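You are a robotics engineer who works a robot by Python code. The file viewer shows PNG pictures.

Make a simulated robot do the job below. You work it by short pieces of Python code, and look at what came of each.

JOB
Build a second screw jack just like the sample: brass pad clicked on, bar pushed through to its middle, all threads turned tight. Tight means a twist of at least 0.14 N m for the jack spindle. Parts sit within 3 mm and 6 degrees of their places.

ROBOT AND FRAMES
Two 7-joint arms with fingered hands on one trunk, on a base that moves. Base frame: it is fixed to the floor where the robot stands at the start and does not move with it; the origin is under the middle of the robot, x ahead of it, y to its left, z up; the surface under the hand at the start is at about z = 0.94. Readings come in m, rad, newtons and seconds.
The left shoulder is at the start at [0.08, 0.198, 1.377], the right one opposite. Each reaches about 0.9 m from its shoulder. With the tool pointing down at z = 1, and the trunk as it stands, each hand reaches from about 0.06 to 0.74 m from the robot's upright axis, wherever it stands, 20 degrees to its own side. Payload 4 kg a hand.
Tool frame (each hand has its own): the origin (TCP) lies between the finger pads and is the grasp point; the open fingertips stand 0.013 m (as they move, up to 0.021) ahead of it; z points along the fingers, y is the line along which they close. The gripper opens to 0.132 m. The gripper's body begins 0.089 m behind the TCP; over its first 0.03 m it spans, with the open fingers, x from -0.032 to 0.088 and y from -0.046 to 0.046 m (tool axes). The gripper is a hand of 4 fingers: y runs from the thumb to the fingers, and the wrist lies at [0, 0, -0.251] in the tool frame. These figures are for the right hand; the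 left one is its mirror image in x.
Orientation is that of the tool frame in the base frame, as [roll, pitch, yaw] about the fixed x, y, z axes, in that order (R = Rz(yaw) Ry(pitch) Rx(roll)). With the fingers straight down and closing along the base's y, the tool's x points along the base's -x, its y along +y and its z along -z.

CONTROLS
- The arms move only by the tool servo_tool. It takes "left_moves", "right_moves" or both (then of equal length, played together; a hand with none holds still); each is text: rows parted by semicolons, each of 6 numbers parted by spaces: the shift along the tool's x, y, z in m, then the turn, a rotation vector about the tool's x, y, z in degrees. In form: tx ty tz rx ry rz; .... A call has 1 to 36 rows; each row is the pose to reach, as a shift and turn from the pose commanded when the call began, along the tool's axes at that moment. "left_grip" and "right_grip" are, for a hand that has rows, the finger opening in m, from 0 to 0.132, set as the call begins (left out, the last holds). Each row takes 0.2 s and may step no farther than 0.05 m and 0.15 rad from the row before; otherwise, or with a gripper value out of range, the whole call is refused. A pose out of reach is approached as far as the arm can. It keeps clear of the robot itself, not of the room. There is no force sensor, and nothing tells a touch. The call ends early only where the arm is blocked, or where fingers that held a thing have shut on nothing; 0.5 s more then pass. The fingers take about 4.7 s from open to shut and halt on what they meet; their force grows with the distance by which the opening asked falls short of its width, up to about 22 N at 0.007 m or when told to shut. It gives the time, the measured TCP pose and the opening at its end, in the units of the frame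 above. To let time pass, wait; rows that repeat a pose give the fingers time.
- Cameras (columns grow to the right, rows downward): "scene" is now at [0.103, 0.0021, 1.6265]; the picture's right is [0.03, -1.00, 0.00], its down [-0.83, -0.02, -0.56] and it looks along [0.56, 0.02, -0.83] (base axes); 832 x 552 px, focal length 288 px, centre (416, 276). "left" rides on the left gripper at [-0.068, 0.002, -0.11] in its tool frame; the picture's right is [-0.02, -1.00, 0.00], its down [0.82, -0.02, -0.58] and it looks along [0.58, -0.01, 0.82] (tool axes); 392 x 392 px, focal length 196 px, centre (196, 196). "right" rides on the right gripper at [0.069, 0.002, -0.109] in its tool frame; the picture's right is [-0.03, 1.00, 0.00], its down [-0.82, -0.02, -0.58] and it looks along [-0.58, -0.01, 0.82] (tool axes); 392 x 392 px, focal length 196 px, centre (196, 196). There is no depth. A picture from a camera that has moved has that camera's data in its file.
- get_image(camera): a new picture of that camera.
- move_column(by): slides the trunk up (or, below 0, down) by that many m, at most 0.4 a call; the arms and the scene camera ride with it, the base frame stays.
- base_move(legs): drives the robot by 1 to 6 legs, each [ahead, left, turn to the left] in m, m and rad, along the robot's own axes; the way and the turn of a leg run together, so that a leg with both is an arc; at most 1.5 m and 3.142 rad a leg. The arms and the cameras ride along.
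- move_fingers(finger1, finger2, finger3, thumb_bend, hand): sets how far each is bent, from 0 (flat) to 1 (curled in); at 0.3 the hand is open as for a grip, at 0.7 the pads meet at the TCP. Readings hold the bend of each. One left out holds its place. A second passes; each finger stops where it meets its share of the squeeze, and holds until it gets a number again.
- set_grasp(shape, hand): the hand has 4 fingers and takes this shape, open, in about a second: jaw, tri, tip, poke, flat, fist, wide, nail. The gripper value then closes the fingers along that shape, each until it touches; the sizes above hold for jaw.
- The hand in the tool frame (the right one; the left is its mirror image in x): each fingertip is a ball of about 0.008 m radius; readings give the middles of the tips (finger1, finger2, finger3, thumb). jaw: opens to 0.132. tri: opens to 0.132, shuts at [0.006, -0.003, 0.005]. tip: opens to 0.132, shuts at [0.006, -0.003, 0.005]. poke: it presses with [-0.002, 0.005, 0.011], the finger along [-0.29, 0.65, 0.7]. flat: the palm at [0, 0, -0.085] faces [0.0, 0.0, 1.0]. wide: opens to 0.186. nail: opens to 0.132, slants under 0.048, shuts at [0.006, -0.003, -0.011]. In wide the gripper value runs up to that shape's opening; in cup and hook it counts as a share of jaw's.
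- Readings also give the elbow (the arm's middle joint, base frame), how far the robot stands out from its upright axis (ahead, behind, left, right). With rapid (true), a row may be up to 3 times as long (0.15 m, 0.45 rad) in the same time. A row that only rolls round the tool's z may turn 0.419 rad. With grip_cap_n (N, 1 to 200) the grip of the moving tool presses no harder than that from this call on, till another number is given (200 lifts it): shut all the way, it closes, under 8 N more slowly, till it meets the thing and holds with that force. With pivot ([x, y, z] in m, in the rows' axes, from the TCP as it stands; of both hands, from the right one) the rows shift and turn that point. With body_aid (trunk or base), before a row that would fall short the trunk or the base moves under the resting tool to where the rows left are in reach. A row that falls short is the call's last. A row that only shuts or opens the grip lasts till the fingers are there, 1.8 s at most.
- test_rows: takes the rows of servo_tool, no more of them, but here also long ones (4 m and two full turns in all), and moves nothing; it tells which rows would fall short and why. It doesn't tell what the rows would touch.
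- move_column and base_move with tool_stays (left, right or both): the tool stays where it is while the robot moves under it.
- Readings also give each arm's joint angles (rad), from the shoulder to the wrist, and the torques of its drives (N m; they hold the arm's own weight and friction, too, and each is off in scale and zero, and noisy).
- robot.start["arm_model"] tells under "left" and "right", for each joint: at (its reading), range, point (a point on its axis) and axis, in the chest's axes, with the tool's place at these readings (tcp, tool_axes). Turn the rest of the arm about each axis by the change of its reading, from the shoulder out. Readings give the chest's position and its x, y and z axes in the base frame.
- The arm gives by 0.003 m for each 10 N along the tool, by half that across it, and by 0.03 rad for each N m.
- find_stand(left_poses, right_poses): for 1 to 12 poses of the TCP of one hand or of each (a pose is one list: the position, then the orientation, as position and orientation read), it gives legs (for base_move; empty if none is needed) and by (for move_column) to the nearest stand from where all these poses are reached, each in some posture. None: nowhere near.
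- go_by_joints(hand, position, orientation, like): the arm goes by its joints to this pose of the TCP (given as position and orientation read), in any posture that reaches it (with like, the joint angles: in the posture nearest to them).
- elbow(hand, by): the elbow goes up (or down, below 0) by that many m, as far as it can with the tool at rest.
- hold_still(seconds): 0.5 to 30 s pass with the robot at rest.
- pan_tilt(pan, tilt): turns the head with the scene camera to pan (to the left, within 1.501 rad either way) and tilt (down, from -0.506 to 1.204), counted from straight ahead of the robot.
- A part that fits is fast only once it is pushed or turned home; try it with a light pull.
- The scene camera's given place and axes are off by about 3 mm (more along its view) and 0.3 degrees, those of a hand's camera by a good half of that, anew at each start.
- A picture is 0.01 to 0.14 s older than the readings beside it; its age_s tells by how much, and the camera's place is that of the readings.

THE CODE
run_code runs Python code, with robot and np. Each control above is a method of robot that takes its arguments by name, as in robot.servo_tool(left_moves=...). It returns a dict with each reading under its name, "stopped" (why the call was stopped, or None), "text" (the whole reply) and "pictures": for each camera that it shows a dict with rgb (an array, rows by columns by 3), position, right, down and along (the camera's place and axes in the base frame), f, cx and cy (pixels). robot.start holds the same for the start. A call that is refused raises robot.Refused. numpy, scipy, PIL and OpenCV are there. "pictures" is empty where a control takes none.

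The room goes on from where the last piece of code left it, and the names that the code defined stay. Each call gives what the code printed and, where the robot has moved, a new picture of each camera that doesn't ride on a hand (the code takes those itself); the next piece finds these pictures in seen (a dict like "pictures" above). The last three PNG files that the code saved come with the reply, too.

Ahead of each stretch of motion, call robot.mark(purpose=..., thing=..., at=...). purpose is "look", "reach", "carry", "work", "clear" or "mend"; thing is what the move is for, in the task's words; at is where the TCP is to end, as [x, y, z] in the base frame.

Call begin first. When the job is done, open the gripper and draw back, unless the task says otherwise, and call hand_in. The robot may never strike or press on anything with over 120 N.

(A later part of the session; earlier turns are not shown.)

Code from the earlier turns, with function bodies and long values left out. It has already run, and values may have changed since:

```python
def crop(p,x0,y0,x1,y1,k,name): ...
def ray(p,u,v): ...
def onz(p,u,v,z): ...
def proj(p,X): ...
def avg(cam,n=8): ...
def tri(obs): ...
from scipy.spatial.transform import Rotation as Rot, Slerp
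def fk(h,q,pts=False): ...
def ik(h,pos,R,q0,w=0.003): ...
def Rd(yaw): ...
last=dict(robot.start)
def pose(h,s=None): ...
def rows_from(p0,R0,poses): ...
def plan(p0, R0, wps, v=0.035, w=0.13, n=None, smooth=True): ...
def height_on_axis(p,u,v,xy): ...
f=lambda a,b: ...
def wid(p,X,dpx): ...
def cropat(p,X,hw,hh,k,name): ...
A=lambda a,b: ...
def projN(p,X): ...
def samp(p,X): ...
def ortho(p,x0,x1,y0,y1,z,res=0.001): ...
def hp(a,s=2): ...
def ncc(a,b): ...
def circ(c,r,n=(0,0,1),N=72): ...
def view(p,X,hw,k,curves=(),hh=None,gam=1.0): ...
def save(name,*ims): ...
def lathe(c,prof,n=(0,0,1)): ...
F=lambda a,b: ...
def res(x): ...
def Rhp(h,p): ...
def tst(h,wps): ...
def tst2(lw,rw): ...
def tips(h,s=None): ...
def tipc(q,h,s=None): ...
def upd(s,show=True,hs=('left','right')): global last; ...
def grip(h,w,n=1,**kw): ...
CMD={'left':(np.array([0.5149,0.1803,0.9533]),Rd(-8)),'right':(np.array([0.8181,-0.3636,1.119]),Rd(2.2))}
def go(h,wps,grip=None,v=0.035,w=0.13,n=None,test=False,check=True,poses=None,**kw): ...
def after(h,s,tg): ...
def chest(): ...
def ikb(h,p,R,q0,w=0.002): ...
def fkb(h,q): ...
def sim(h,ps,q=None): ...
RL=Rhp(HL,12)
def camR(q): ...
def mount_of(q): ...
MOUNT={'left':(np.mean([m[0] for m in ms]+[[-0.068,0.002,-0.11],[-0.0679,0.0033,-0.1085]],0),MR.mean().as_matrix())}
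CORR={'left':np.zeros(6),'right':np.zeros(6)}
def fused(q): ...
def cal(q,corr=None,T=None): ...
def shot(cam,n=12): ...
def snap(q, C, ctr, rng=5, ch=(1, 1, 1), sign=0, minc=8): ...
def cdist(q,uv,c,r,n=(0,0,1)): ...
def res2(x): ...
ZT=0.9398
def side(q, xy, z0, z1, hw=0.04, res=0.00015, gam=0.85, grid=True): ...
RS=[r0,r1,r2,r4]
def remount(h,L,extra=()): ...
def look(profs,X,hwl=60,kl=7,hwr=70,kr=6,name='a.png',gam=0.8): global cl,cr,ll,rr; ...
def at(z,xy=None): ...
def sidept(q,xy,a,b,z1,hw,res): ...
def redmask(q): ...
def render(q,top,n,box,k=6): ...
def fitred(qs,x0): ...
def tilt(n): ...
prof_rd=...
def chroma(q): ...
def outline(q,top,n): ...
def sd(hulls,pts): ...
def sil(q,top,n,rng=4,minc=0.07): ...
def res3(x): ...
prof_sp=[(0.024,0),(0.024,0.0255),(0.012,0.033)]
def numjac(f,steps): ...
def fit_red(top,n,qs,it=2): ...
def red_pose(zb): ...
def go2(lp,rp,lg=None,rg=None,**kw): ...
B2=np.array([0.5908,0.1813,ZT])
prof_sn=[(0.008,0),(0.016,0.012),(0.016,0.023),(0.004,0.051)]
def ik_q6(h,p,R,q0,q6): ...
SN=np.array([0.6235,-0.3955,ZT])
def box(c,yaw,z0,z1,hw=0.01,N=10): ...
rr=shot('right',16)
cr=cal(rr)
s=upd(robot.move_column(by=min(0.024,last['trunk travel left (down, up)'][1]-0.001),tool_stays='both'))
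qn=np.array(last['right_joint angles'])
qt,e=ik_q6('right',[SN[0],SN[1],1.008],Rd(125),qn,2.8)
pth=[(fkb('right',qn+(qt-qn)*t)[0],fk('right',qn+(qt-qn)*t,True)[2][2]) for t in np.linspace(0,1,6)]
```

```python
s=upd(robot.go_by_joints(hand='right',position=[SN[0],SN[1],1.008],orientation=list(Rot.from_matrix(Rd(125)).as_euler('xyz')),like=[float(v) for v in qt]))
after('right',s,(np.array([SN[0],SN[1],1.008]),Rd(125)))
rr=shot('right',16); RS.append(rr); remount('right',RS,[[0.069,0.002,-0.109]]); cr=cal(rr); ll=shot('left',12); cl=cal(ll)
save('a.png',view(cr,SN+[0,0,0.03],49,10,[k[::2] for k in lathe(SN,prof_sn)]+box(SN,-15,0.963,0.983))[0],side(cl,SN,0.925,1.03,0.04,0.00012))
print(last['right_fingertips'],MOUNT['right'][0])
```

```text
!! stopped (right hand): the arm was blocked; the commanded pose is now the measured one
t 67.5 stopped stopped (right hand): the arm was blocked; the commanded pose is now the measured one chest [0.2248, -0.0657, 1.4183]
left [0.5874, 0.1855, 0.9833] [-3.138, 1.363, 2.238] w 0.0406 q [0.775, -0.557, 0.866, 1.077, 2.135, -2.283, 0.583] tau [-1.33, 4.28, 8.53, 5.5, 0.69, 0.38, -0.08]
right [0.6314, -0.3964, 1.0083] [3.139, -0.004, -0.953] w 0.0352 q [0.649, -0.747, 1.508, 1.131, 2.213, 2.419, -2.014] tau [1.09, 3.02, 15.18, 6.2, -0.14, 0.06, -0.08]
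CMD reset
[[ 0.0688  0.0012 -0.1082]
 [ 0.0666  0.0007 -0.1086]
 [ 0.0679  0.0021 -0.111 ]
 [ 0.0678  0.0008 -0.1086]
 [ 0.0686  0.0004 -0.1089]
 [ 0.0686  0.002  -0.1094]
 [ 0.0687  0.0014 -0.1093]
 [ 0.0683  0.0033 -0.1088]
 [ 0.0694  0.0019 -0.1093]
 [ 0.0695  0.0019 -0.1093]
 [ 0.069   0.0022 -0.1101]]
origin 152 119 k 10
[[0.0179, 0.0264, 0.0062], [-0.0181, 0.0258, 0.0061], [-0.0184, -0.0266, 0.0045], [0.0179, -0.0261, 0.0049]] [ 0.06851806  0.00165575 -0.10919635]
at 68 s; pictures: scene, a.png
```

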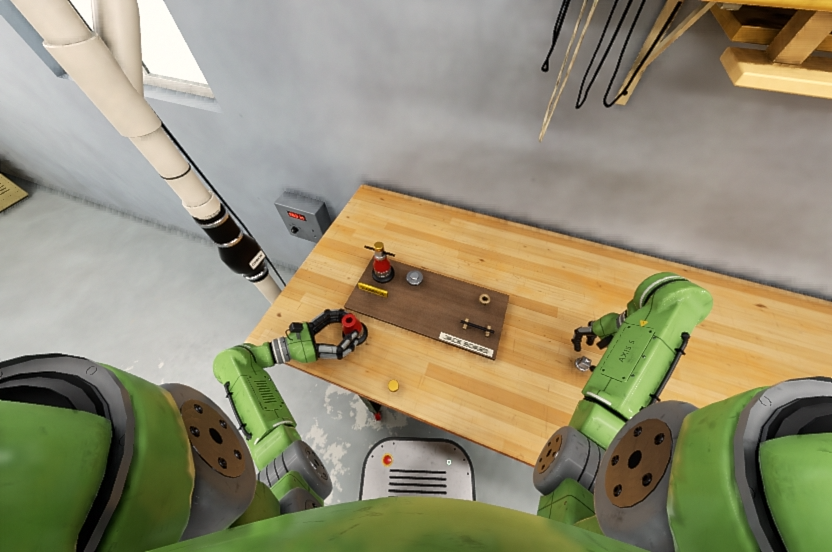

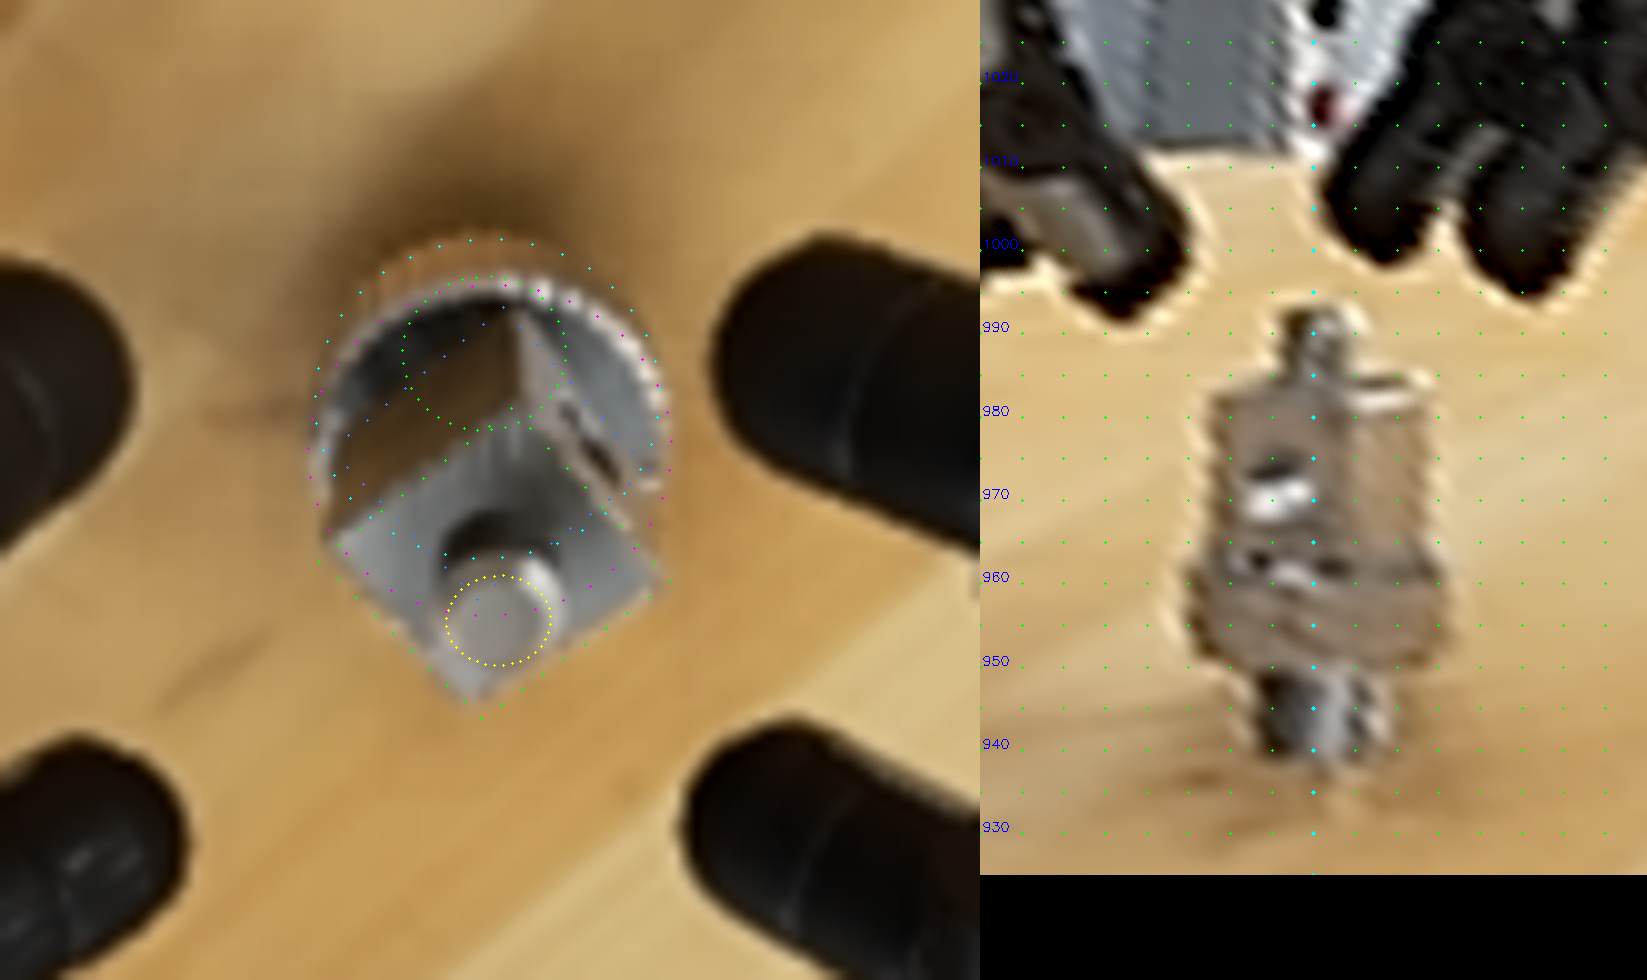

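```python
SN=np.array([0.6237,-0.3958,ZT])
CMD['right']=(cr['tcp'][0],Rot.from_matrix([cr['tcp'][1],fkb('right',np.array(last['right_joint angles']))[1]]).mean().as_matrix())
p_=CMD['right'][0]; print(p_)
pp=[(p_+[0.0005,0,-0.006],Rd(125)),(p_+[-0.001,0,-0.013],Rd(125)),(np.array([SN[0]+0.0035,SN[1],0.987]),Rd(125)),(np.array([SN[0]+0.001,SN[1],0.979]),Rd(125)),(at(0.971,SN),Rd(125)),(at(0.9638,SN),Rd(125))]
s=go('right',None,poses=pp,check=False)
rr=shot('right',16); RS.append(rr); cr=cal(rr); ll=shot('left',12); cl=cal(ll)
save('a.png',view(cr,SN+[0,0,0.025],60,8,[k[::2] for k in lathe(SN,prof_sn)]+box(SN,-16.5,0.963,0.983)+tipc(cr,'right'))[0],side(cl,SN,0.925,1.03,0.04,0.00012))
print(cr['tcp'][0])
```

```text
[ 0.63136711 -0.39657834  1.00853235]
!! stopped in row 3 (right hand): the arm was blocked (arm near the robot's body); the commanded pose is now the measured one
t 68.4 stopped stopped in row 3 (right hand): the arm was blocked (arm near the robot's body); the commanded pose is now the measured one chest [0.2248, -0.0657, 1.4181]
right [0.6314, -0.3957, 1.0029] [3.139, -0.004, -0.953] w 0.0352 q [0.649, -0.738, 1.484, 1.136, 2.227, 2.4, -1.998] tau [-0.12, 3.85, 13.44, 6.33, -0.02, -0.12, 0.0]
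CMD reset
origin 141 108 k 8
[ 0.63143201 -0.39603878  1.00283052]
at 68 s; pictures: scene, a.png
```

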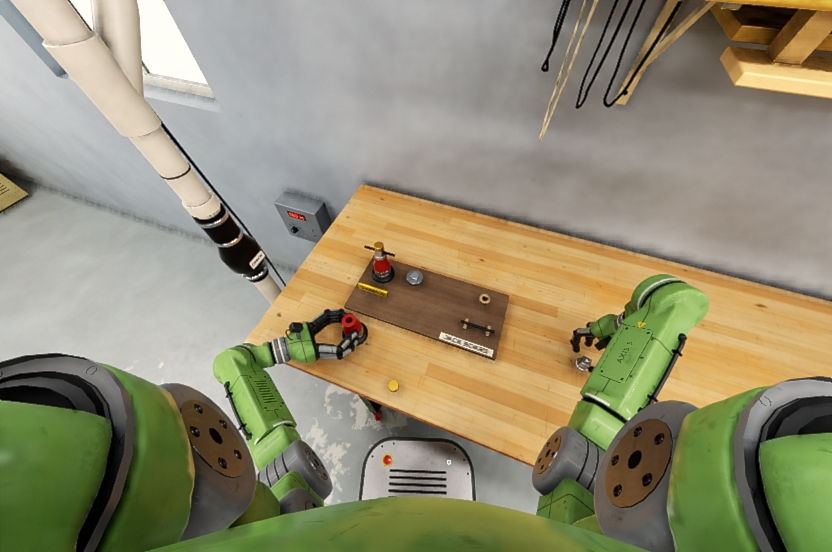

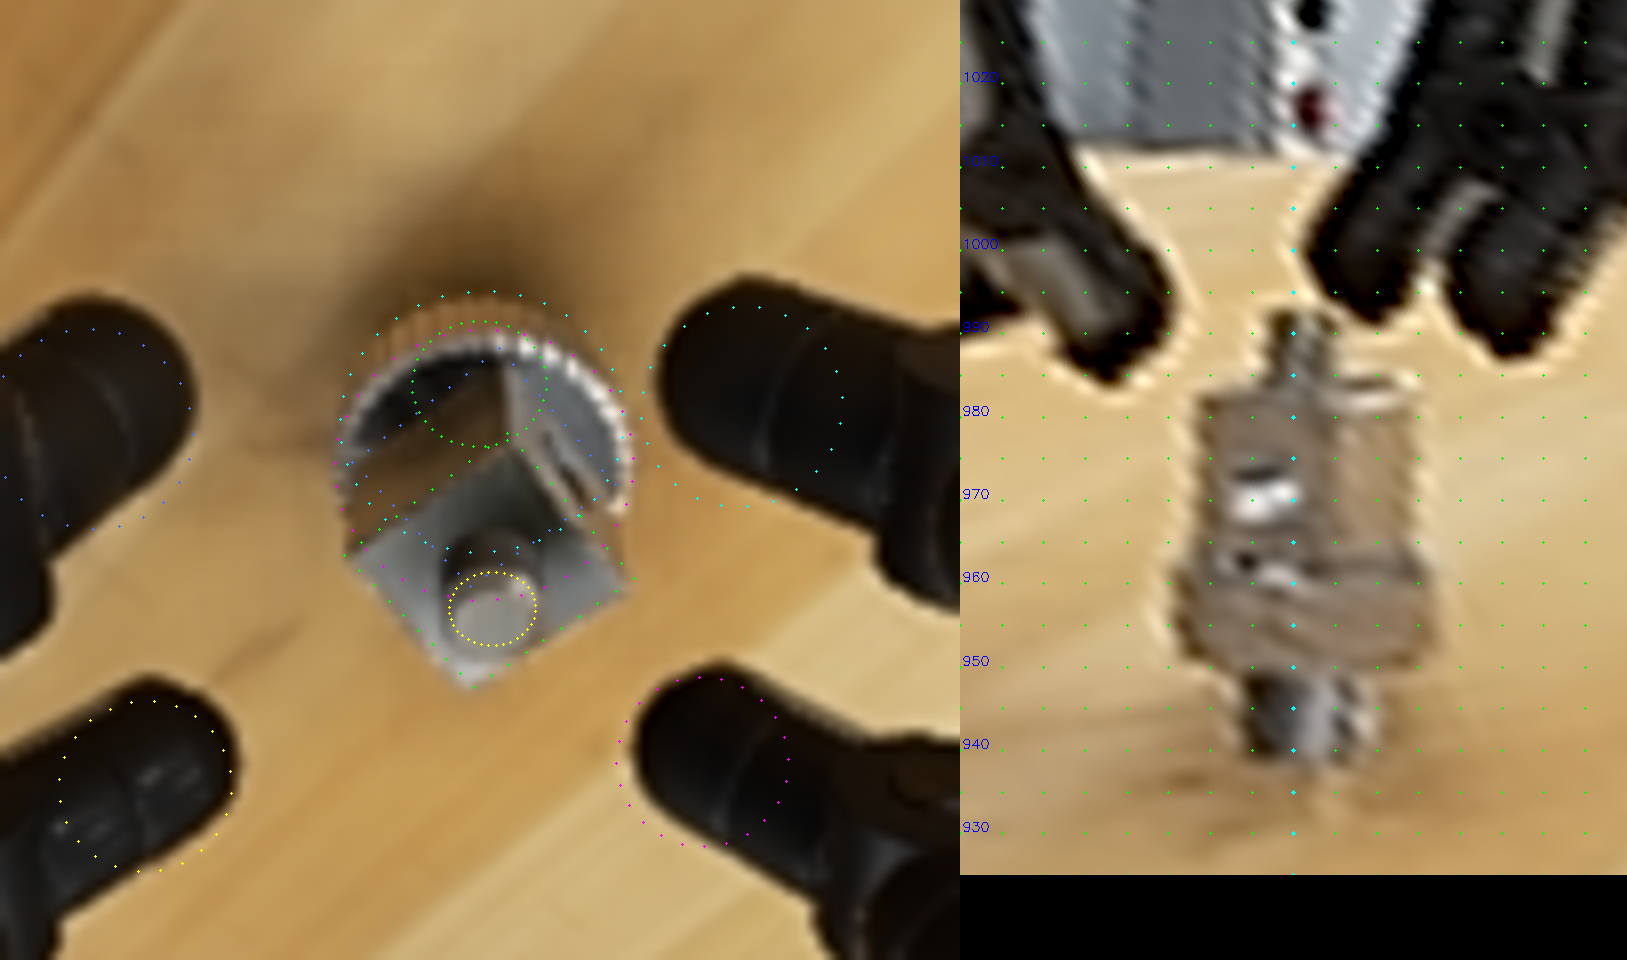

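```python
CORR['right']=np.array([0.0025,0.00115,-0.0024,0,0,0]); SN=np.array([0.6234,-0.3948,ZT])
robot.mark(purpose='reach',thing='jack spindle',at=[SN[0],SN[1],0.964])
s=upd(robot.base_move(legs=[[-0.06,-0.012,0.0]],tool_stays='both')); print(last['robot x, y, heading'],last['left_fingertips'])
for h in ('left','right'): print(h,((pose(h)[0]-CMD[h][0])*1000).round(1)); CMD[h]=pose(h)
rr=shot('right',16); del rr['cmd']; cr=cal(rr); ll=shot('left',12); del ll['cmd']; cl=cal(ll)
save('a.png',view(cr,SN+[0,0,0.025],60,7,[k[::2] for k in lathe(SN,prof_sn)]+box(SN,-16.5,0.963,0.983)+tipc(cr,'right'))[0],view(cl,B2+[0,0,0.04],98,4,[k[::2] for k in lathe(B2+[0,0,0.014],prof_sp)+lathe(at(0.978,B2),prof_rd)])[0])
print(cr['tcp'][0],fkb('right',np.array(last['right_joint angles']))[0])
```

```text
t 70.6 stopped None chest [0.1674, -0.0873, 1.4188]
left [0.5874, 0.1855, 0.9835] [-3.136, 1.362, 2.236] w 0.0406 q [0.677, -0.344, 0.791, 0.948, 2.068, -2.136, 0.525] tau [-2.19, 5.98, 8.44, 5.5, 0.34, 0.17, -0.24]
right [0.6317, -0.3954, 1.0034] [3.139, -0.004, -0.953] w 0.0352 q [0.524, -0.513, 1.405, 0.993, 2.22, 2.409, -1.88] tau [0.09, 4.99, 14.6, 6.5, -0.01, -0.05, -0.06]
[0.1644, -0.0869, 0.175] [[-0.0178, 0.0254, 0.0039], [0.0183, 0.0292, 0.0042], [0.018, -0.0268, 0.0043], [-0.0187, -0.0248, 0.0034]]
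left [0.1 0.  0.2]
right [0.3 0.3 0.5]
origin 141 108 k 7
origin 92 86 k 4
[ 0.63189507 -0.39621097  1.00330869] [ 0.62997794 -0.39488983  1.00376979]
at 71 s; pictures: scene, a.png
```

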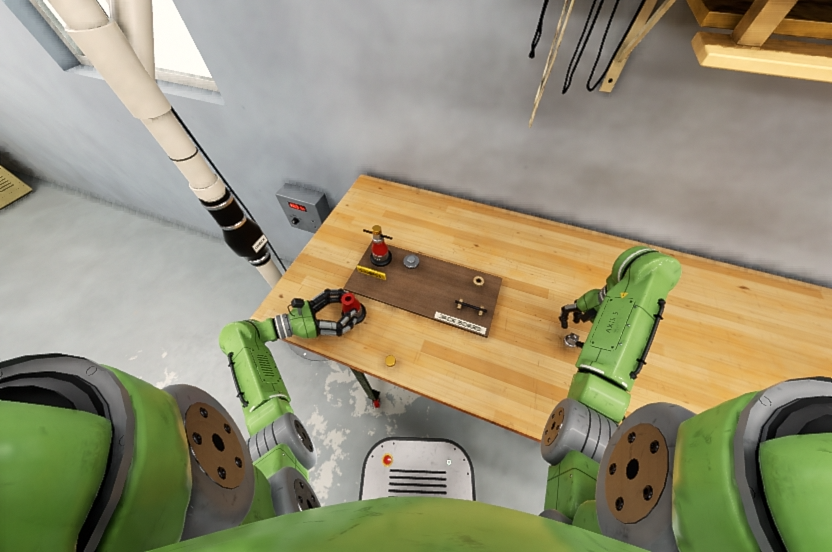

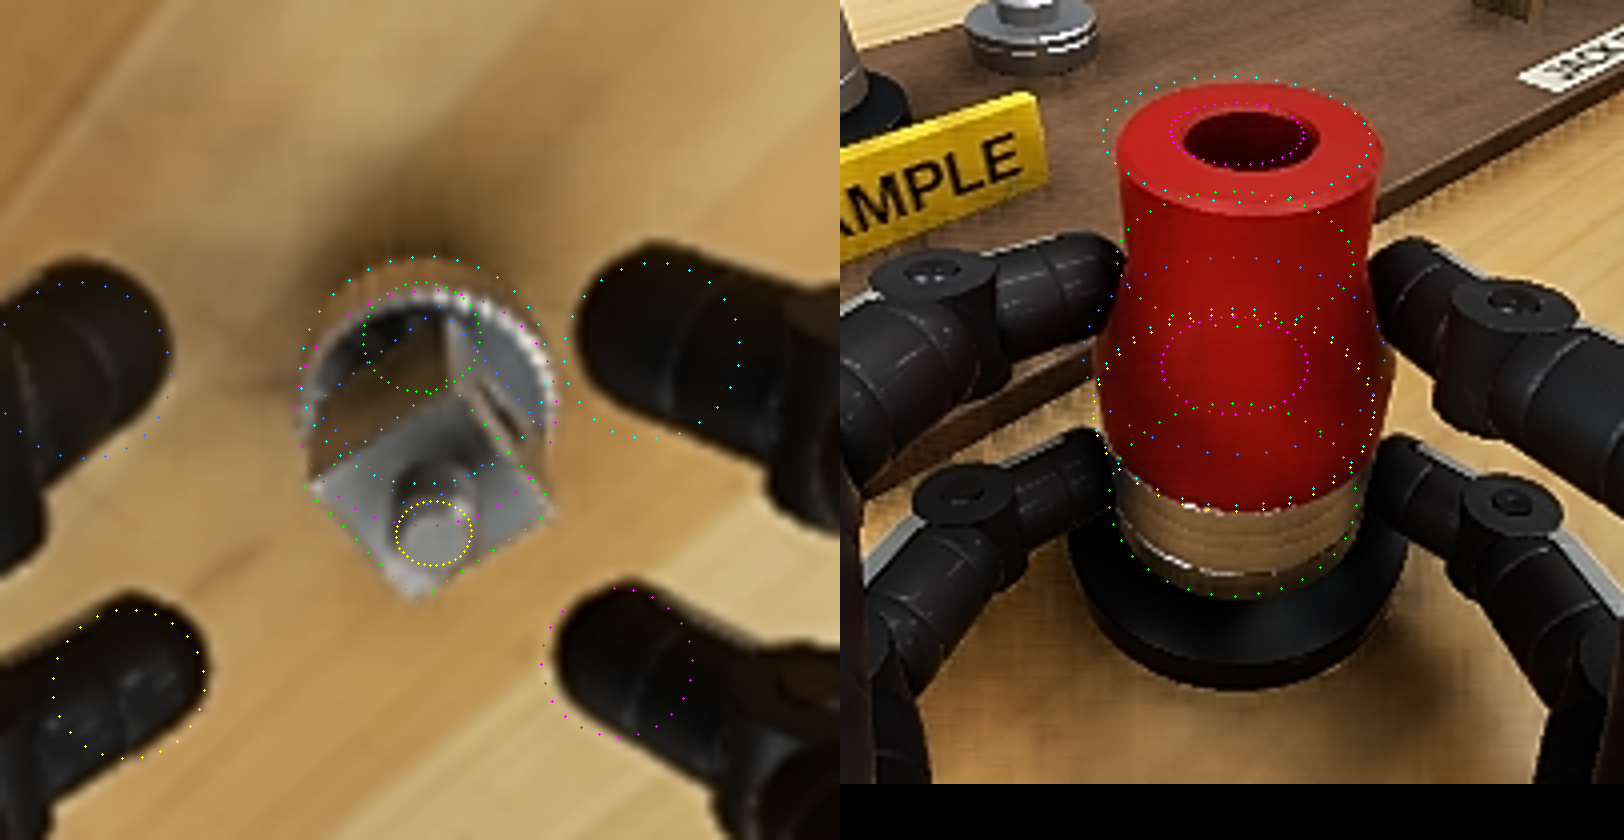

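```python
def tipc(q,h,s=None):
    p,R=q['tcp'] if q.get('cam')==h else pose(h)
    return [circ(t,0.008,t-q['position'],24) for t in p+np.array(last[h+'_fingertips'])@R.T]
CMD['right']=cr['tcp']
s=go('right',[(at(0.99,SN),Rd(125)),(at(0.9638,SN),Rd(125))],v=0.009,grip=0.024)
rr=shot('right',16); cr=cal(rr); ll=shot('left',12); cl=cal(ll)
save('a.png',view(cr,SN+[0,0,0.025],60,8,[k[::2] for k in lathe(at(ZT,cr['tcp'][0]),prof_sn)]+box(cr['tcp'][0],-16.5,0.963,0.983)+tipc(cr,'right'))[0],side(cl,SN,0.925,1.03,0.04,0.00012))
print(cr['tcp'][0],last['right_fingertips'])
```

```text
t 72.2 stopped None chest [0.1676, -0.087, 1.4187]
right [0.6242, -0.3944, 0.964] [3.14, 0.004, -0.963] w 0.024 q [0.532, -0.511, 1.281, 1.045, 2.309, 2.292, -1.798] tau [-0.42, 5.97, 13.71, 6.0, 0.08, -0.07, 0.0]
right meas-cmd mm/deg [ 0.8   0.4   0.2   0.14  0.21 -0.18]
origin 134 127 k 8
[ 0.62384172 -0.39486045  0.96398247] [[0.0182, 0.0199, 0.0051], [-0.0179, 0.0193, 0.0043], [-0.0178, -0.0205, 0.0059], [0.0176, -0.0199, 0.005]]
at 72 s; pictures: scene, a.png
```

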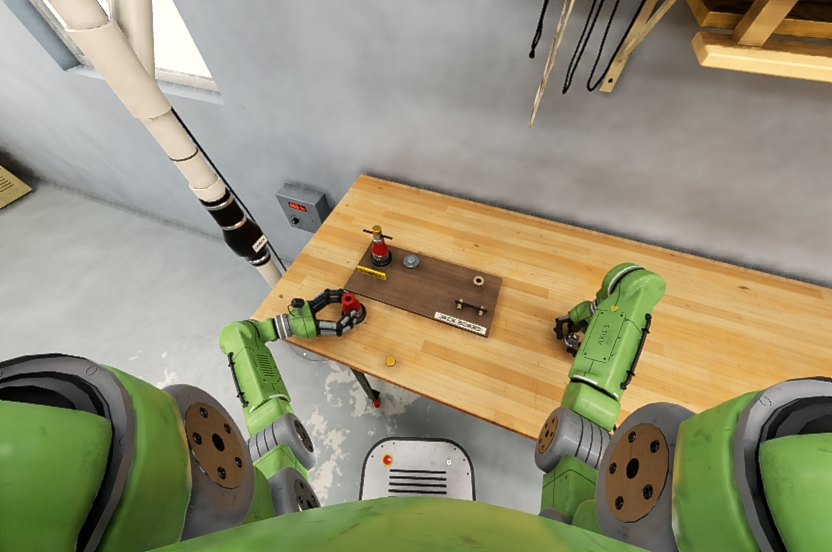

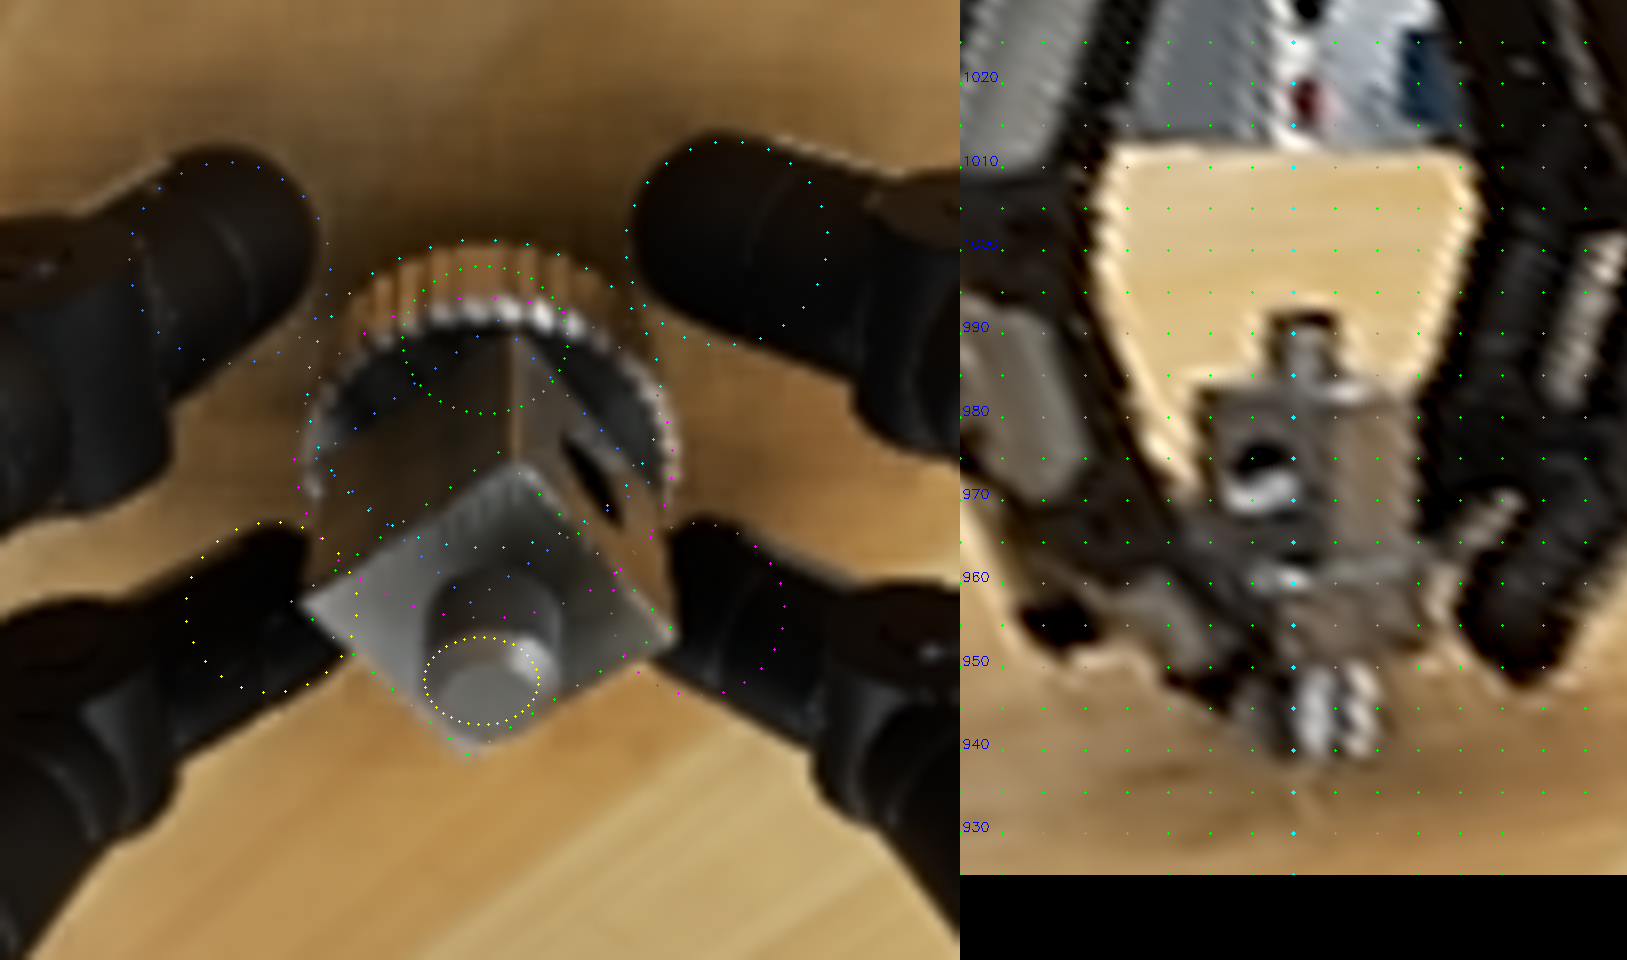

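```python
p_,R_=CMD['right']; G=p_+R_@np.array([-0.0009,0.0006,0])
s=go('right',None,poses=[(G,R_)]*5,grip=0.003)
rr=shot('right',16); cr=cal(rr); ll=shot('left',12); cl=cal(ll)
save('a.png',view(cr,SN+[0,0,0.025],60,8,[k[::2] for k in lathe(at(ZT,cr['tcp'][0]),prof_sn)]+box(cr['tcp'][0],-16.5,0.963,0.983)+tipc(cr,'right'))[0],side(cl,SN,0.925,1.03,0.04,0.00012))
print(cr['tcp'][0],last['right_fingertips'],last['right_bend'])
```

```text
t 73.4 stopped None chest [0.1678, -0.0872, 1.4187]
right [0.6239, -0.3936, 0.9633] [3.14, 0.004, -0.963] w 0.0095 q [0.532, -0.517, 1.281, 1.051, 2.309, 2.29, -1.796] tau [-0.06, 5.76, 15.0, 7.31, -0.05, -0.02, -0.01]
right meas-cmd mm/deg [ 1.51  0.81 -0.5   0.14  0.21 -0.18]
origin 134 126 k 8
[ 0.62283306 -0.39425184  0.96321549] [[0.0179, 0.01, 0.0042], [-0.0183, 0.0077, 0.0027], [-0.0184, -0.0087, 0.0041], [0.0199, -0.0086, 0.0035]] [0.69, 0.7, 0.7, 0.68]
at 73 s; pictures: scene, a.png
```

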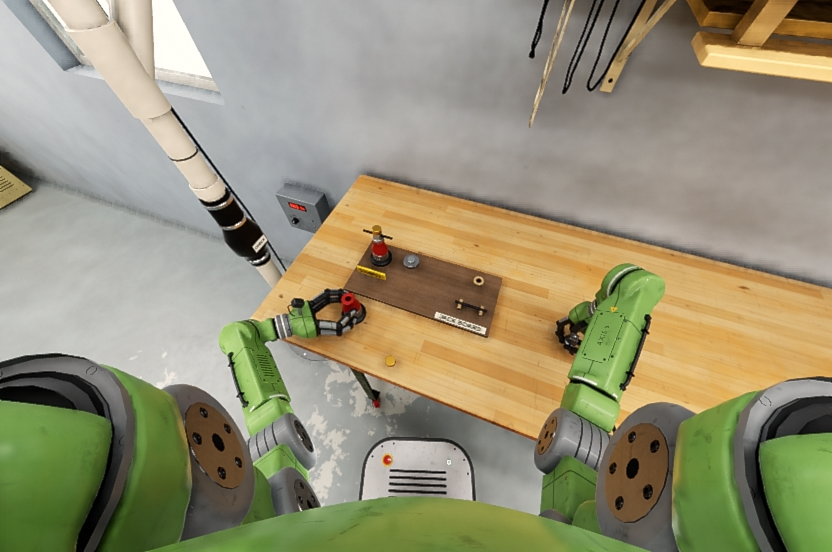

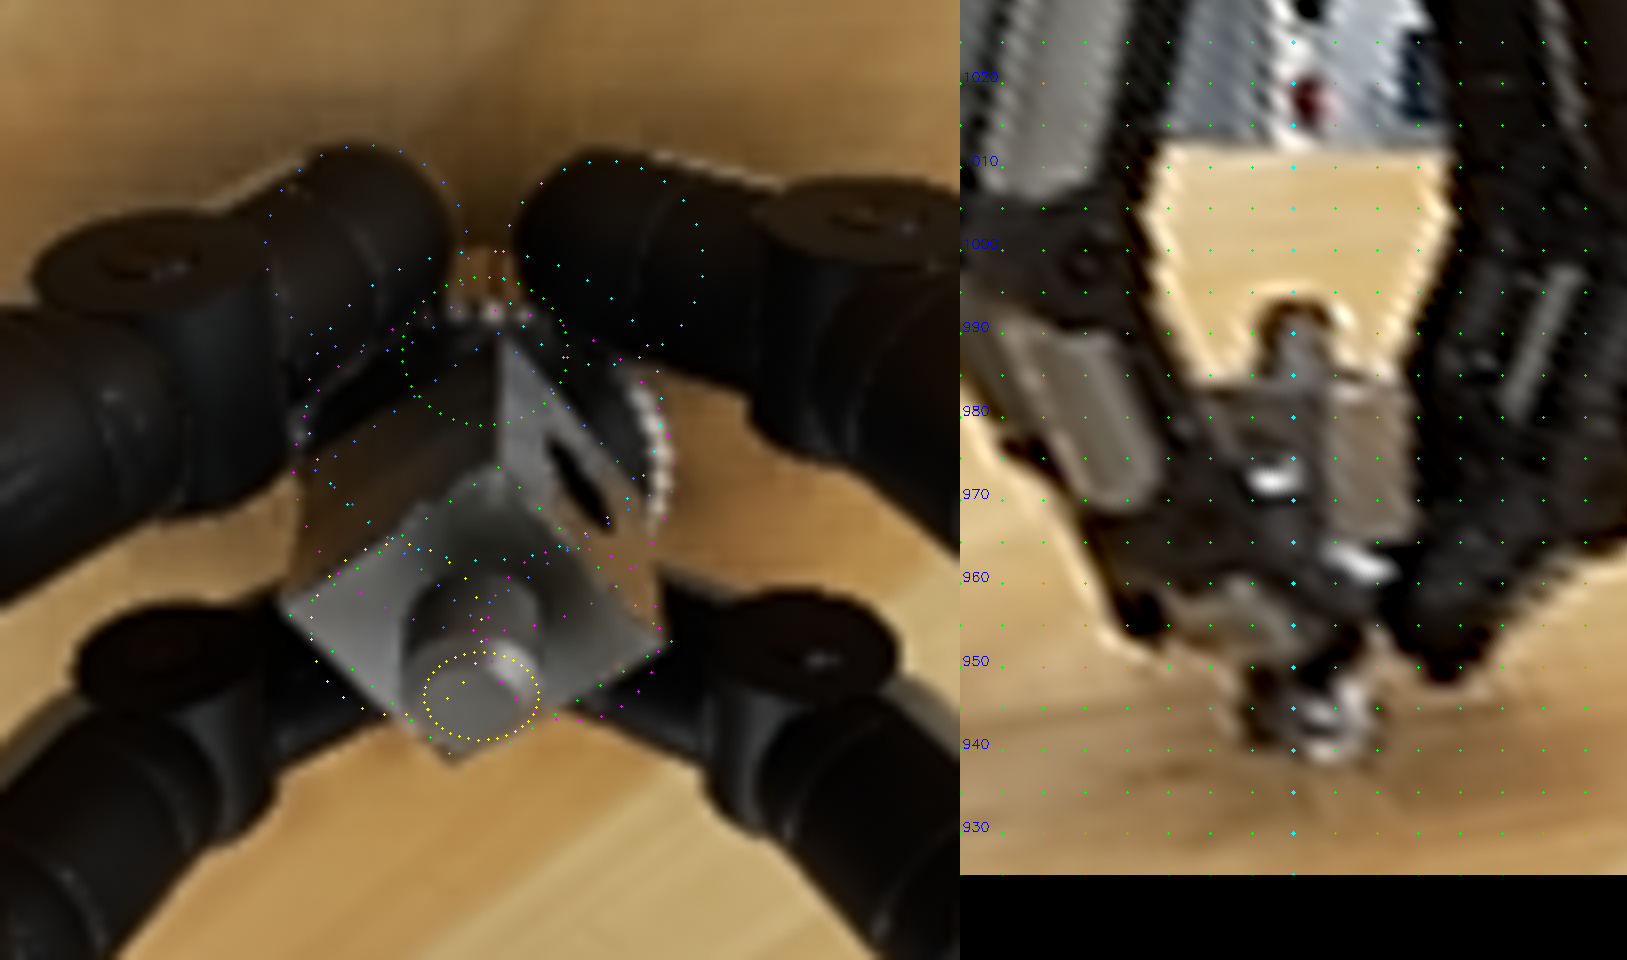

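```python
robot.mark(purpose='carry',thing='jack spindle',at=list(at(1.05,B2)))
s=go('right',[(G+[0.002,0.002,0.02],R_),(G+[0.02,0.025,0.045],Rd(130))],v=0.016)
def sp_model(q,yaw_rel=-141.5,dz=0.0235,off=(0,0)):
    p,R=q['tcp']; T=R@np.diag([-1,1,-1.])
    cs=lathe([0,0,-dz],[(0.008,0),(0.016,0.012),(0.016,0.023),(0.005,0.051)])+box([0,0],yaw_rel,0.023-dz,0.043-dz)
    return [p+R@np.array([off[0],off[1],0])+c@T.T for c in cs]
rr=shot('right',16); cr=cal(rr); ll=shot('left',12); cl=cal(ll)
save('a.png',view(cr,cr['tcp'][0],60,8,[k[::2] for k in sp_model(cr)],gam=0.7)[0],side(cl,cr['tcp'][0],0.955,1.06,0.04,0.00012))
print(last['right_fingertips'])
```

```text
t 74.9 stopped None chest [0.1679, -0.0871, 1.4187]
right [0.643, -0.3688, 1.0093] [-3.14, -0.002, -0.869] w 0.0073 q [0.45, -0.51, 1.417, 0.988, 2.211, 2.428, -1.902] tau [0.37, 5.83, 15.07, 6.58, -0.01, -0.07, -0.06]
right meas-cmd mm/deg [ 0.61  0.61  0.5  -0.03 -0.14  0.21]
origin 134 126 k 8
[[0.0179, 0.01, 0.0042], [-0.0183, 0.0077, 0.0027], [-0.0184, -0.0087, 0.0041], [0.0204, -0.0083, 0.0046]]
at 75 s; pictures: scene, a.png
```

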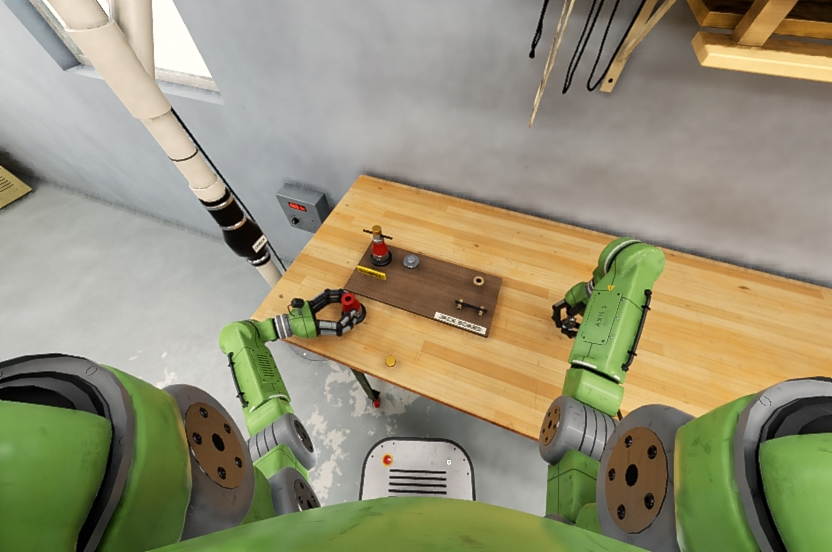

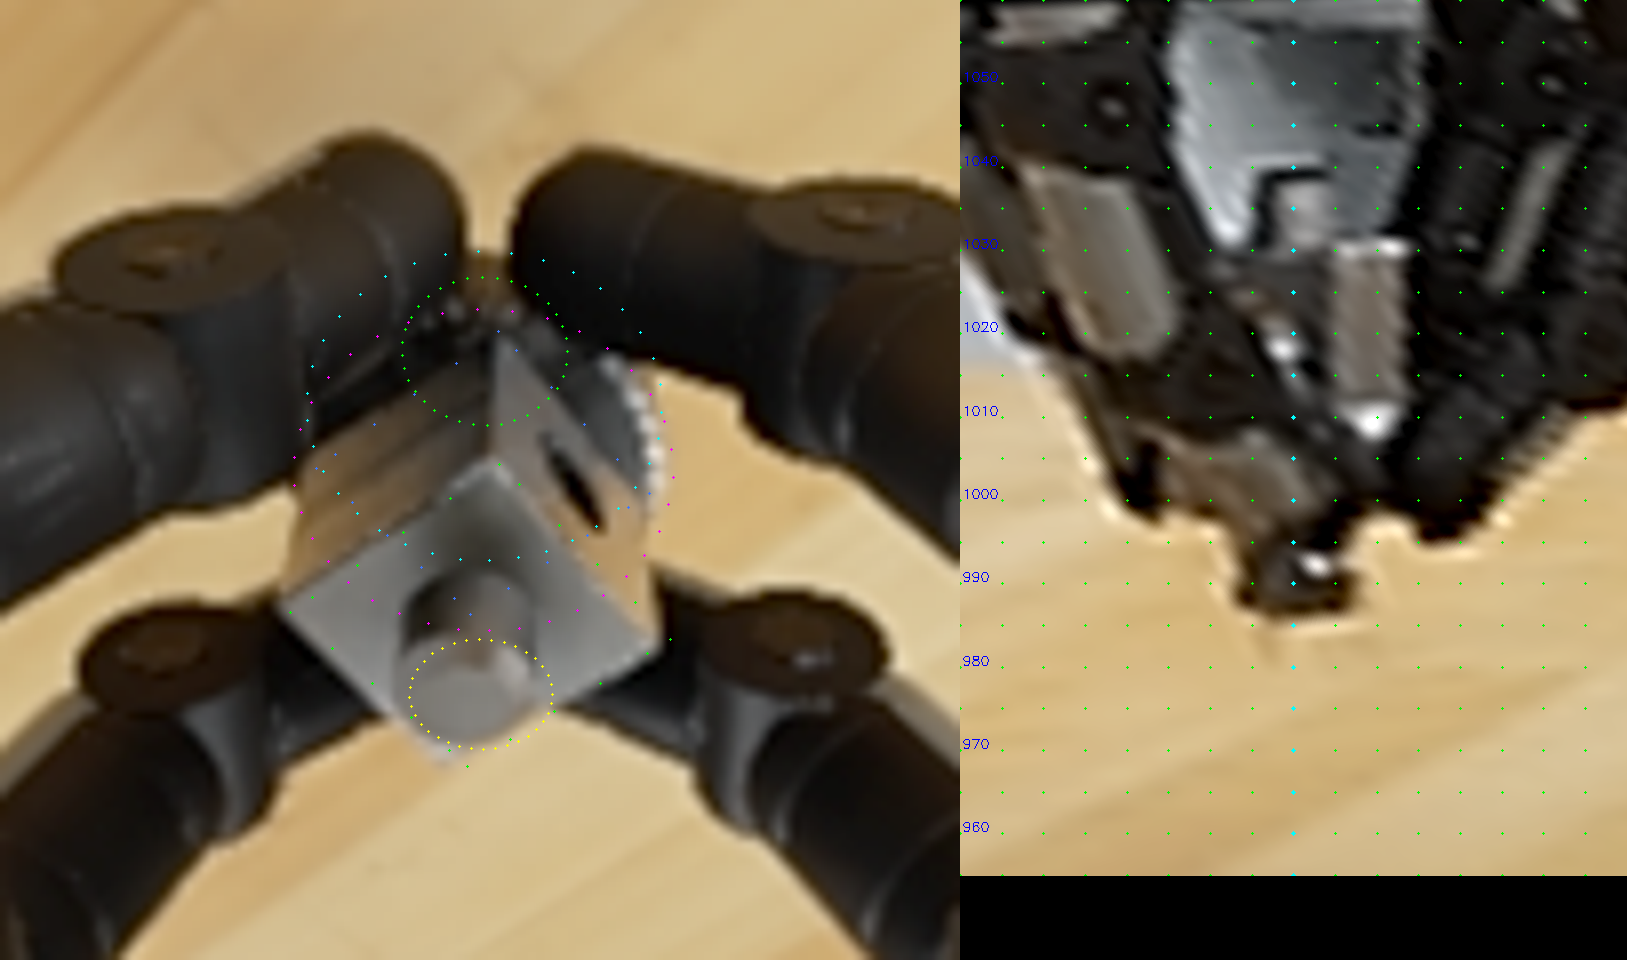

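```python
H=np.array([0.589,0.1813]); Y2=218
s=go('right',[([0.70,-0.20,1.045],Rd(155)),([0.68,-0.02,1.068],Rd(185)),(at(1.072,H)+[0.025,-0.04,0],Rd(213)),(at(1.068,H),Rd(Y2)),(at(1.057,H),Rd(Y2))],v=0.028,w=0.11)
def look2(n=16):
    global rr,ll,cr,cl
    rr=shot('right',n); ll=shot('left',n); cr=cal(rr); cl=cal(ll,T=TH)
ll=shot('left',2); del ll['cmd']; TH=(0.5*(fused(ll)[0]+np.array([0.5872,0.1857,0.9832])),Rot.from_matrix([fused(ll)[1],RL]).mean().as_matrix()); CMD['left']=TH
look2()
save('a.png',view(cr,cr['tcp'][0]-[0,0,0.02],70,7,[k[::2] for k in sp_model(cr,-139,off=(-0.0004,-0.001))+lathe(at(0.978,H),prof_rd)],gam=0.7)[0])
save('b.png',side(cl,H,0.99,1.068,0.045,0.00008))
print(last['right_fingertips'],cl['position'])
```

```text
t 80.7 stopped None chest [0.1688, -0.0866, 1.4175]
right [0.5894, 0.1815, 1.0554] [-3.141, 0.002, 0.658] w 0.0053 q [-0.792, 0.414, 0.96, 0.449, 2.302, 2.299, -2.1] tau [-0.36, 14.32, 15.64, 6.46, -0.05, -0.02, 0.01]
right meas-cmd mm/deg [ 0.4   0.2  -1.6  -0.04  0.11 -0.3 ]
origin 124 102 k 7
[[0.0177, 0.0115, 0.0051], [-0.0177, 0.0095, 0.0041], [-0.0179, -0.0101, 0.0049], [0.0201, -0.0092, 0.0048]] [0.53080429 0.25747888 1.07238764]
at 81 s; pictures: scene, a.png, b.png
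```

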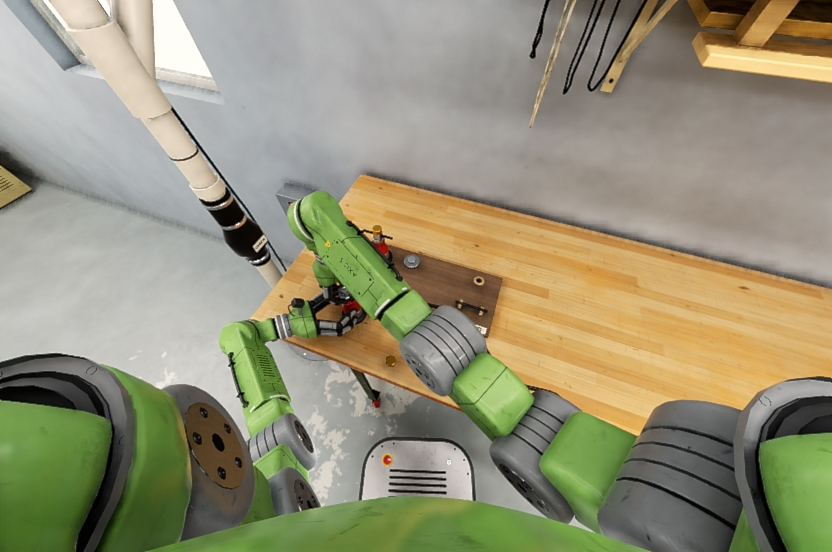

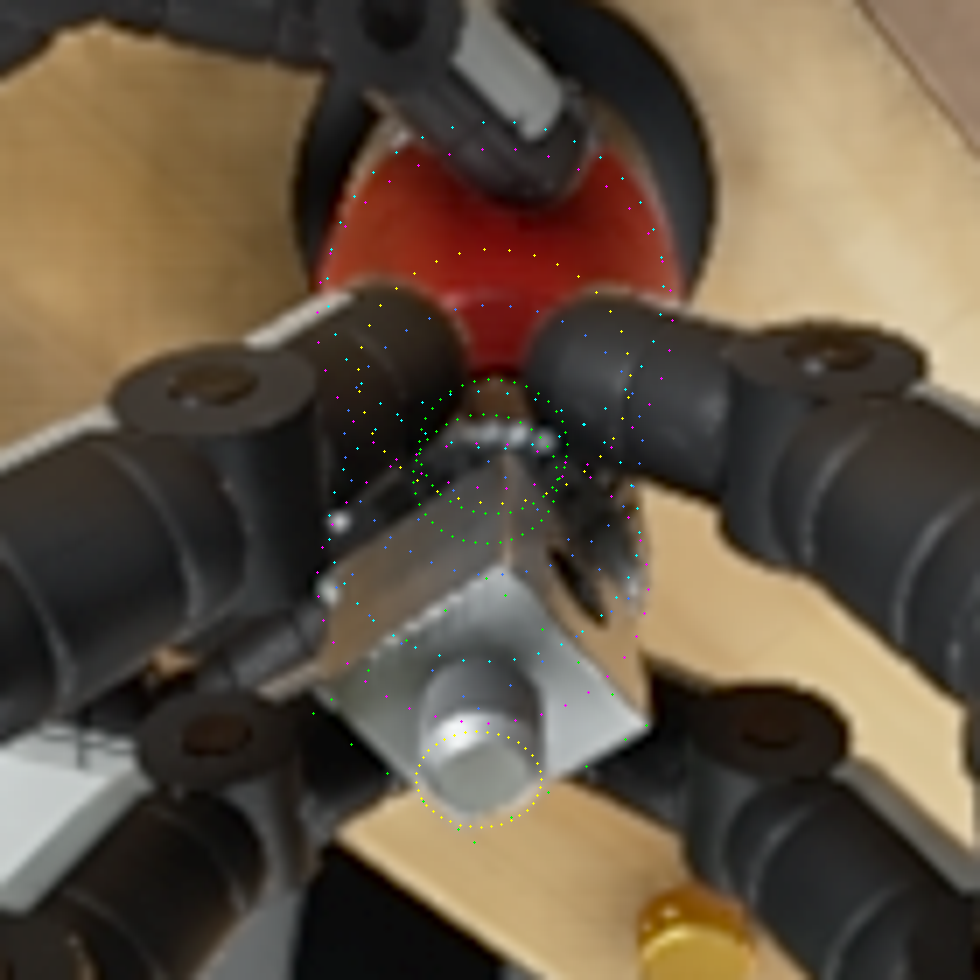

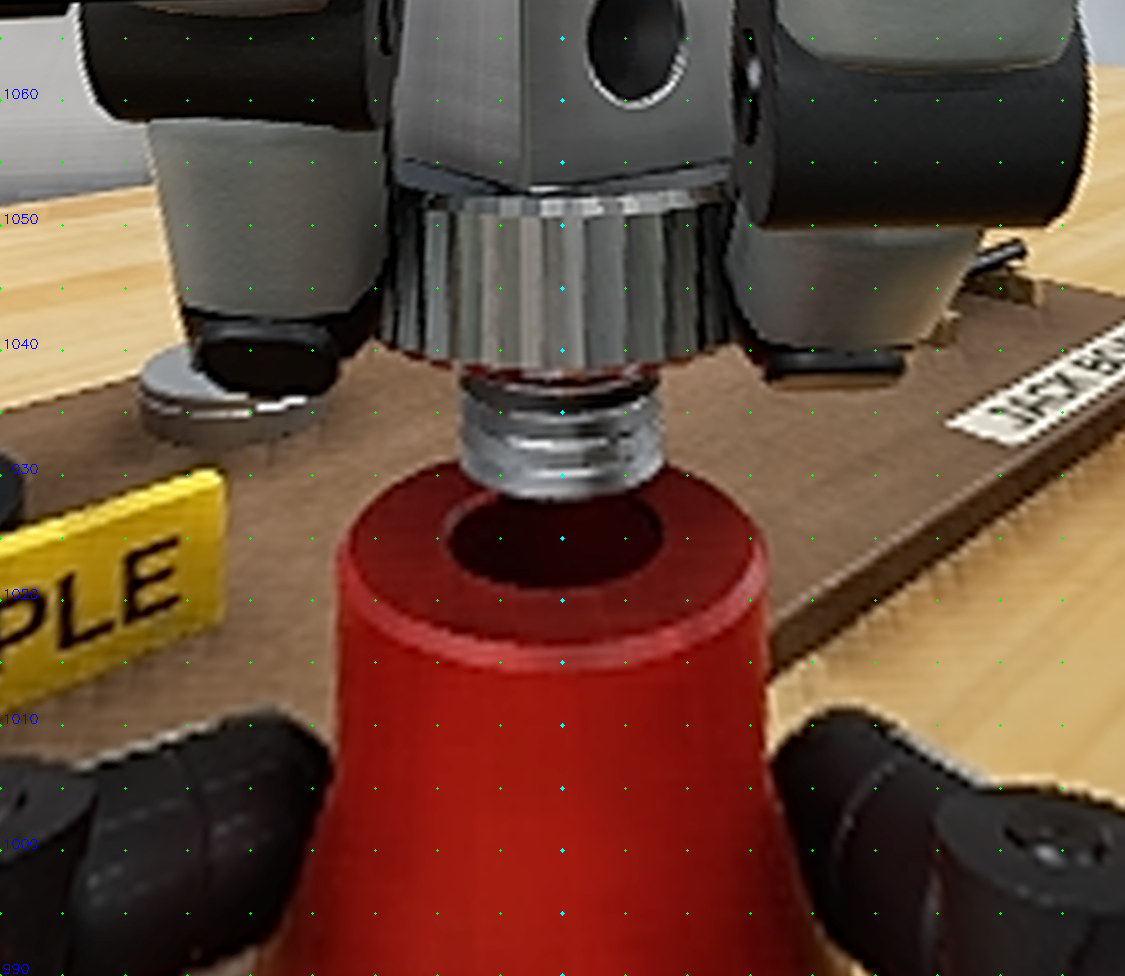

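```python
HC=H+0.0008*np.array([0.795,0.607])+0.0017*np.array([0.616,-0.788])
s=go('right',None,poses=[(at(z,HC),Rd(Y2)) for z in (1.0555,1.0535,1.0515,1.0495,1.048)])
H=H+0.00075*np.array([0.795,0.607])+0.0009*np.array([0.616,-0.788])
def show(prev=None):
    look2()
    save('a.png',side(cl,H,0.99,1.068,0.038,0.00009),view(cr,cr['tcp'][0]-[0,0,0.02],70,6,gam=0.7)[0]); print(last['right_fingertips'])
show()
```

```text
t 82.0 stopped None chest [0.1684, -0.0863, 1.4176]
right [0.5914, 0.1802, 1.0486] [-3.139, 0.002, 0.66] w 0.0054 q [-0.787, 0.41, 0.941, 0.459, 2.318, 2.278, -2.089] tau [2.1, 12.83, 14.72, 6.31, -0.81, -0.61, -0.08]
right meas-cmd mm/deg [ 0.72 -0.25  0.6   0.05  0.18 -0.18]
origin 124 102 k 6
[[0.018, 0.0105, 0.0052], [-0.0184, 0.0085, 0.0037], [-0.0179, -0.0101, 0.0049], [0.0201, -0.0092, 0.0048]]
at 82 s; pictures: scene, a.png
```

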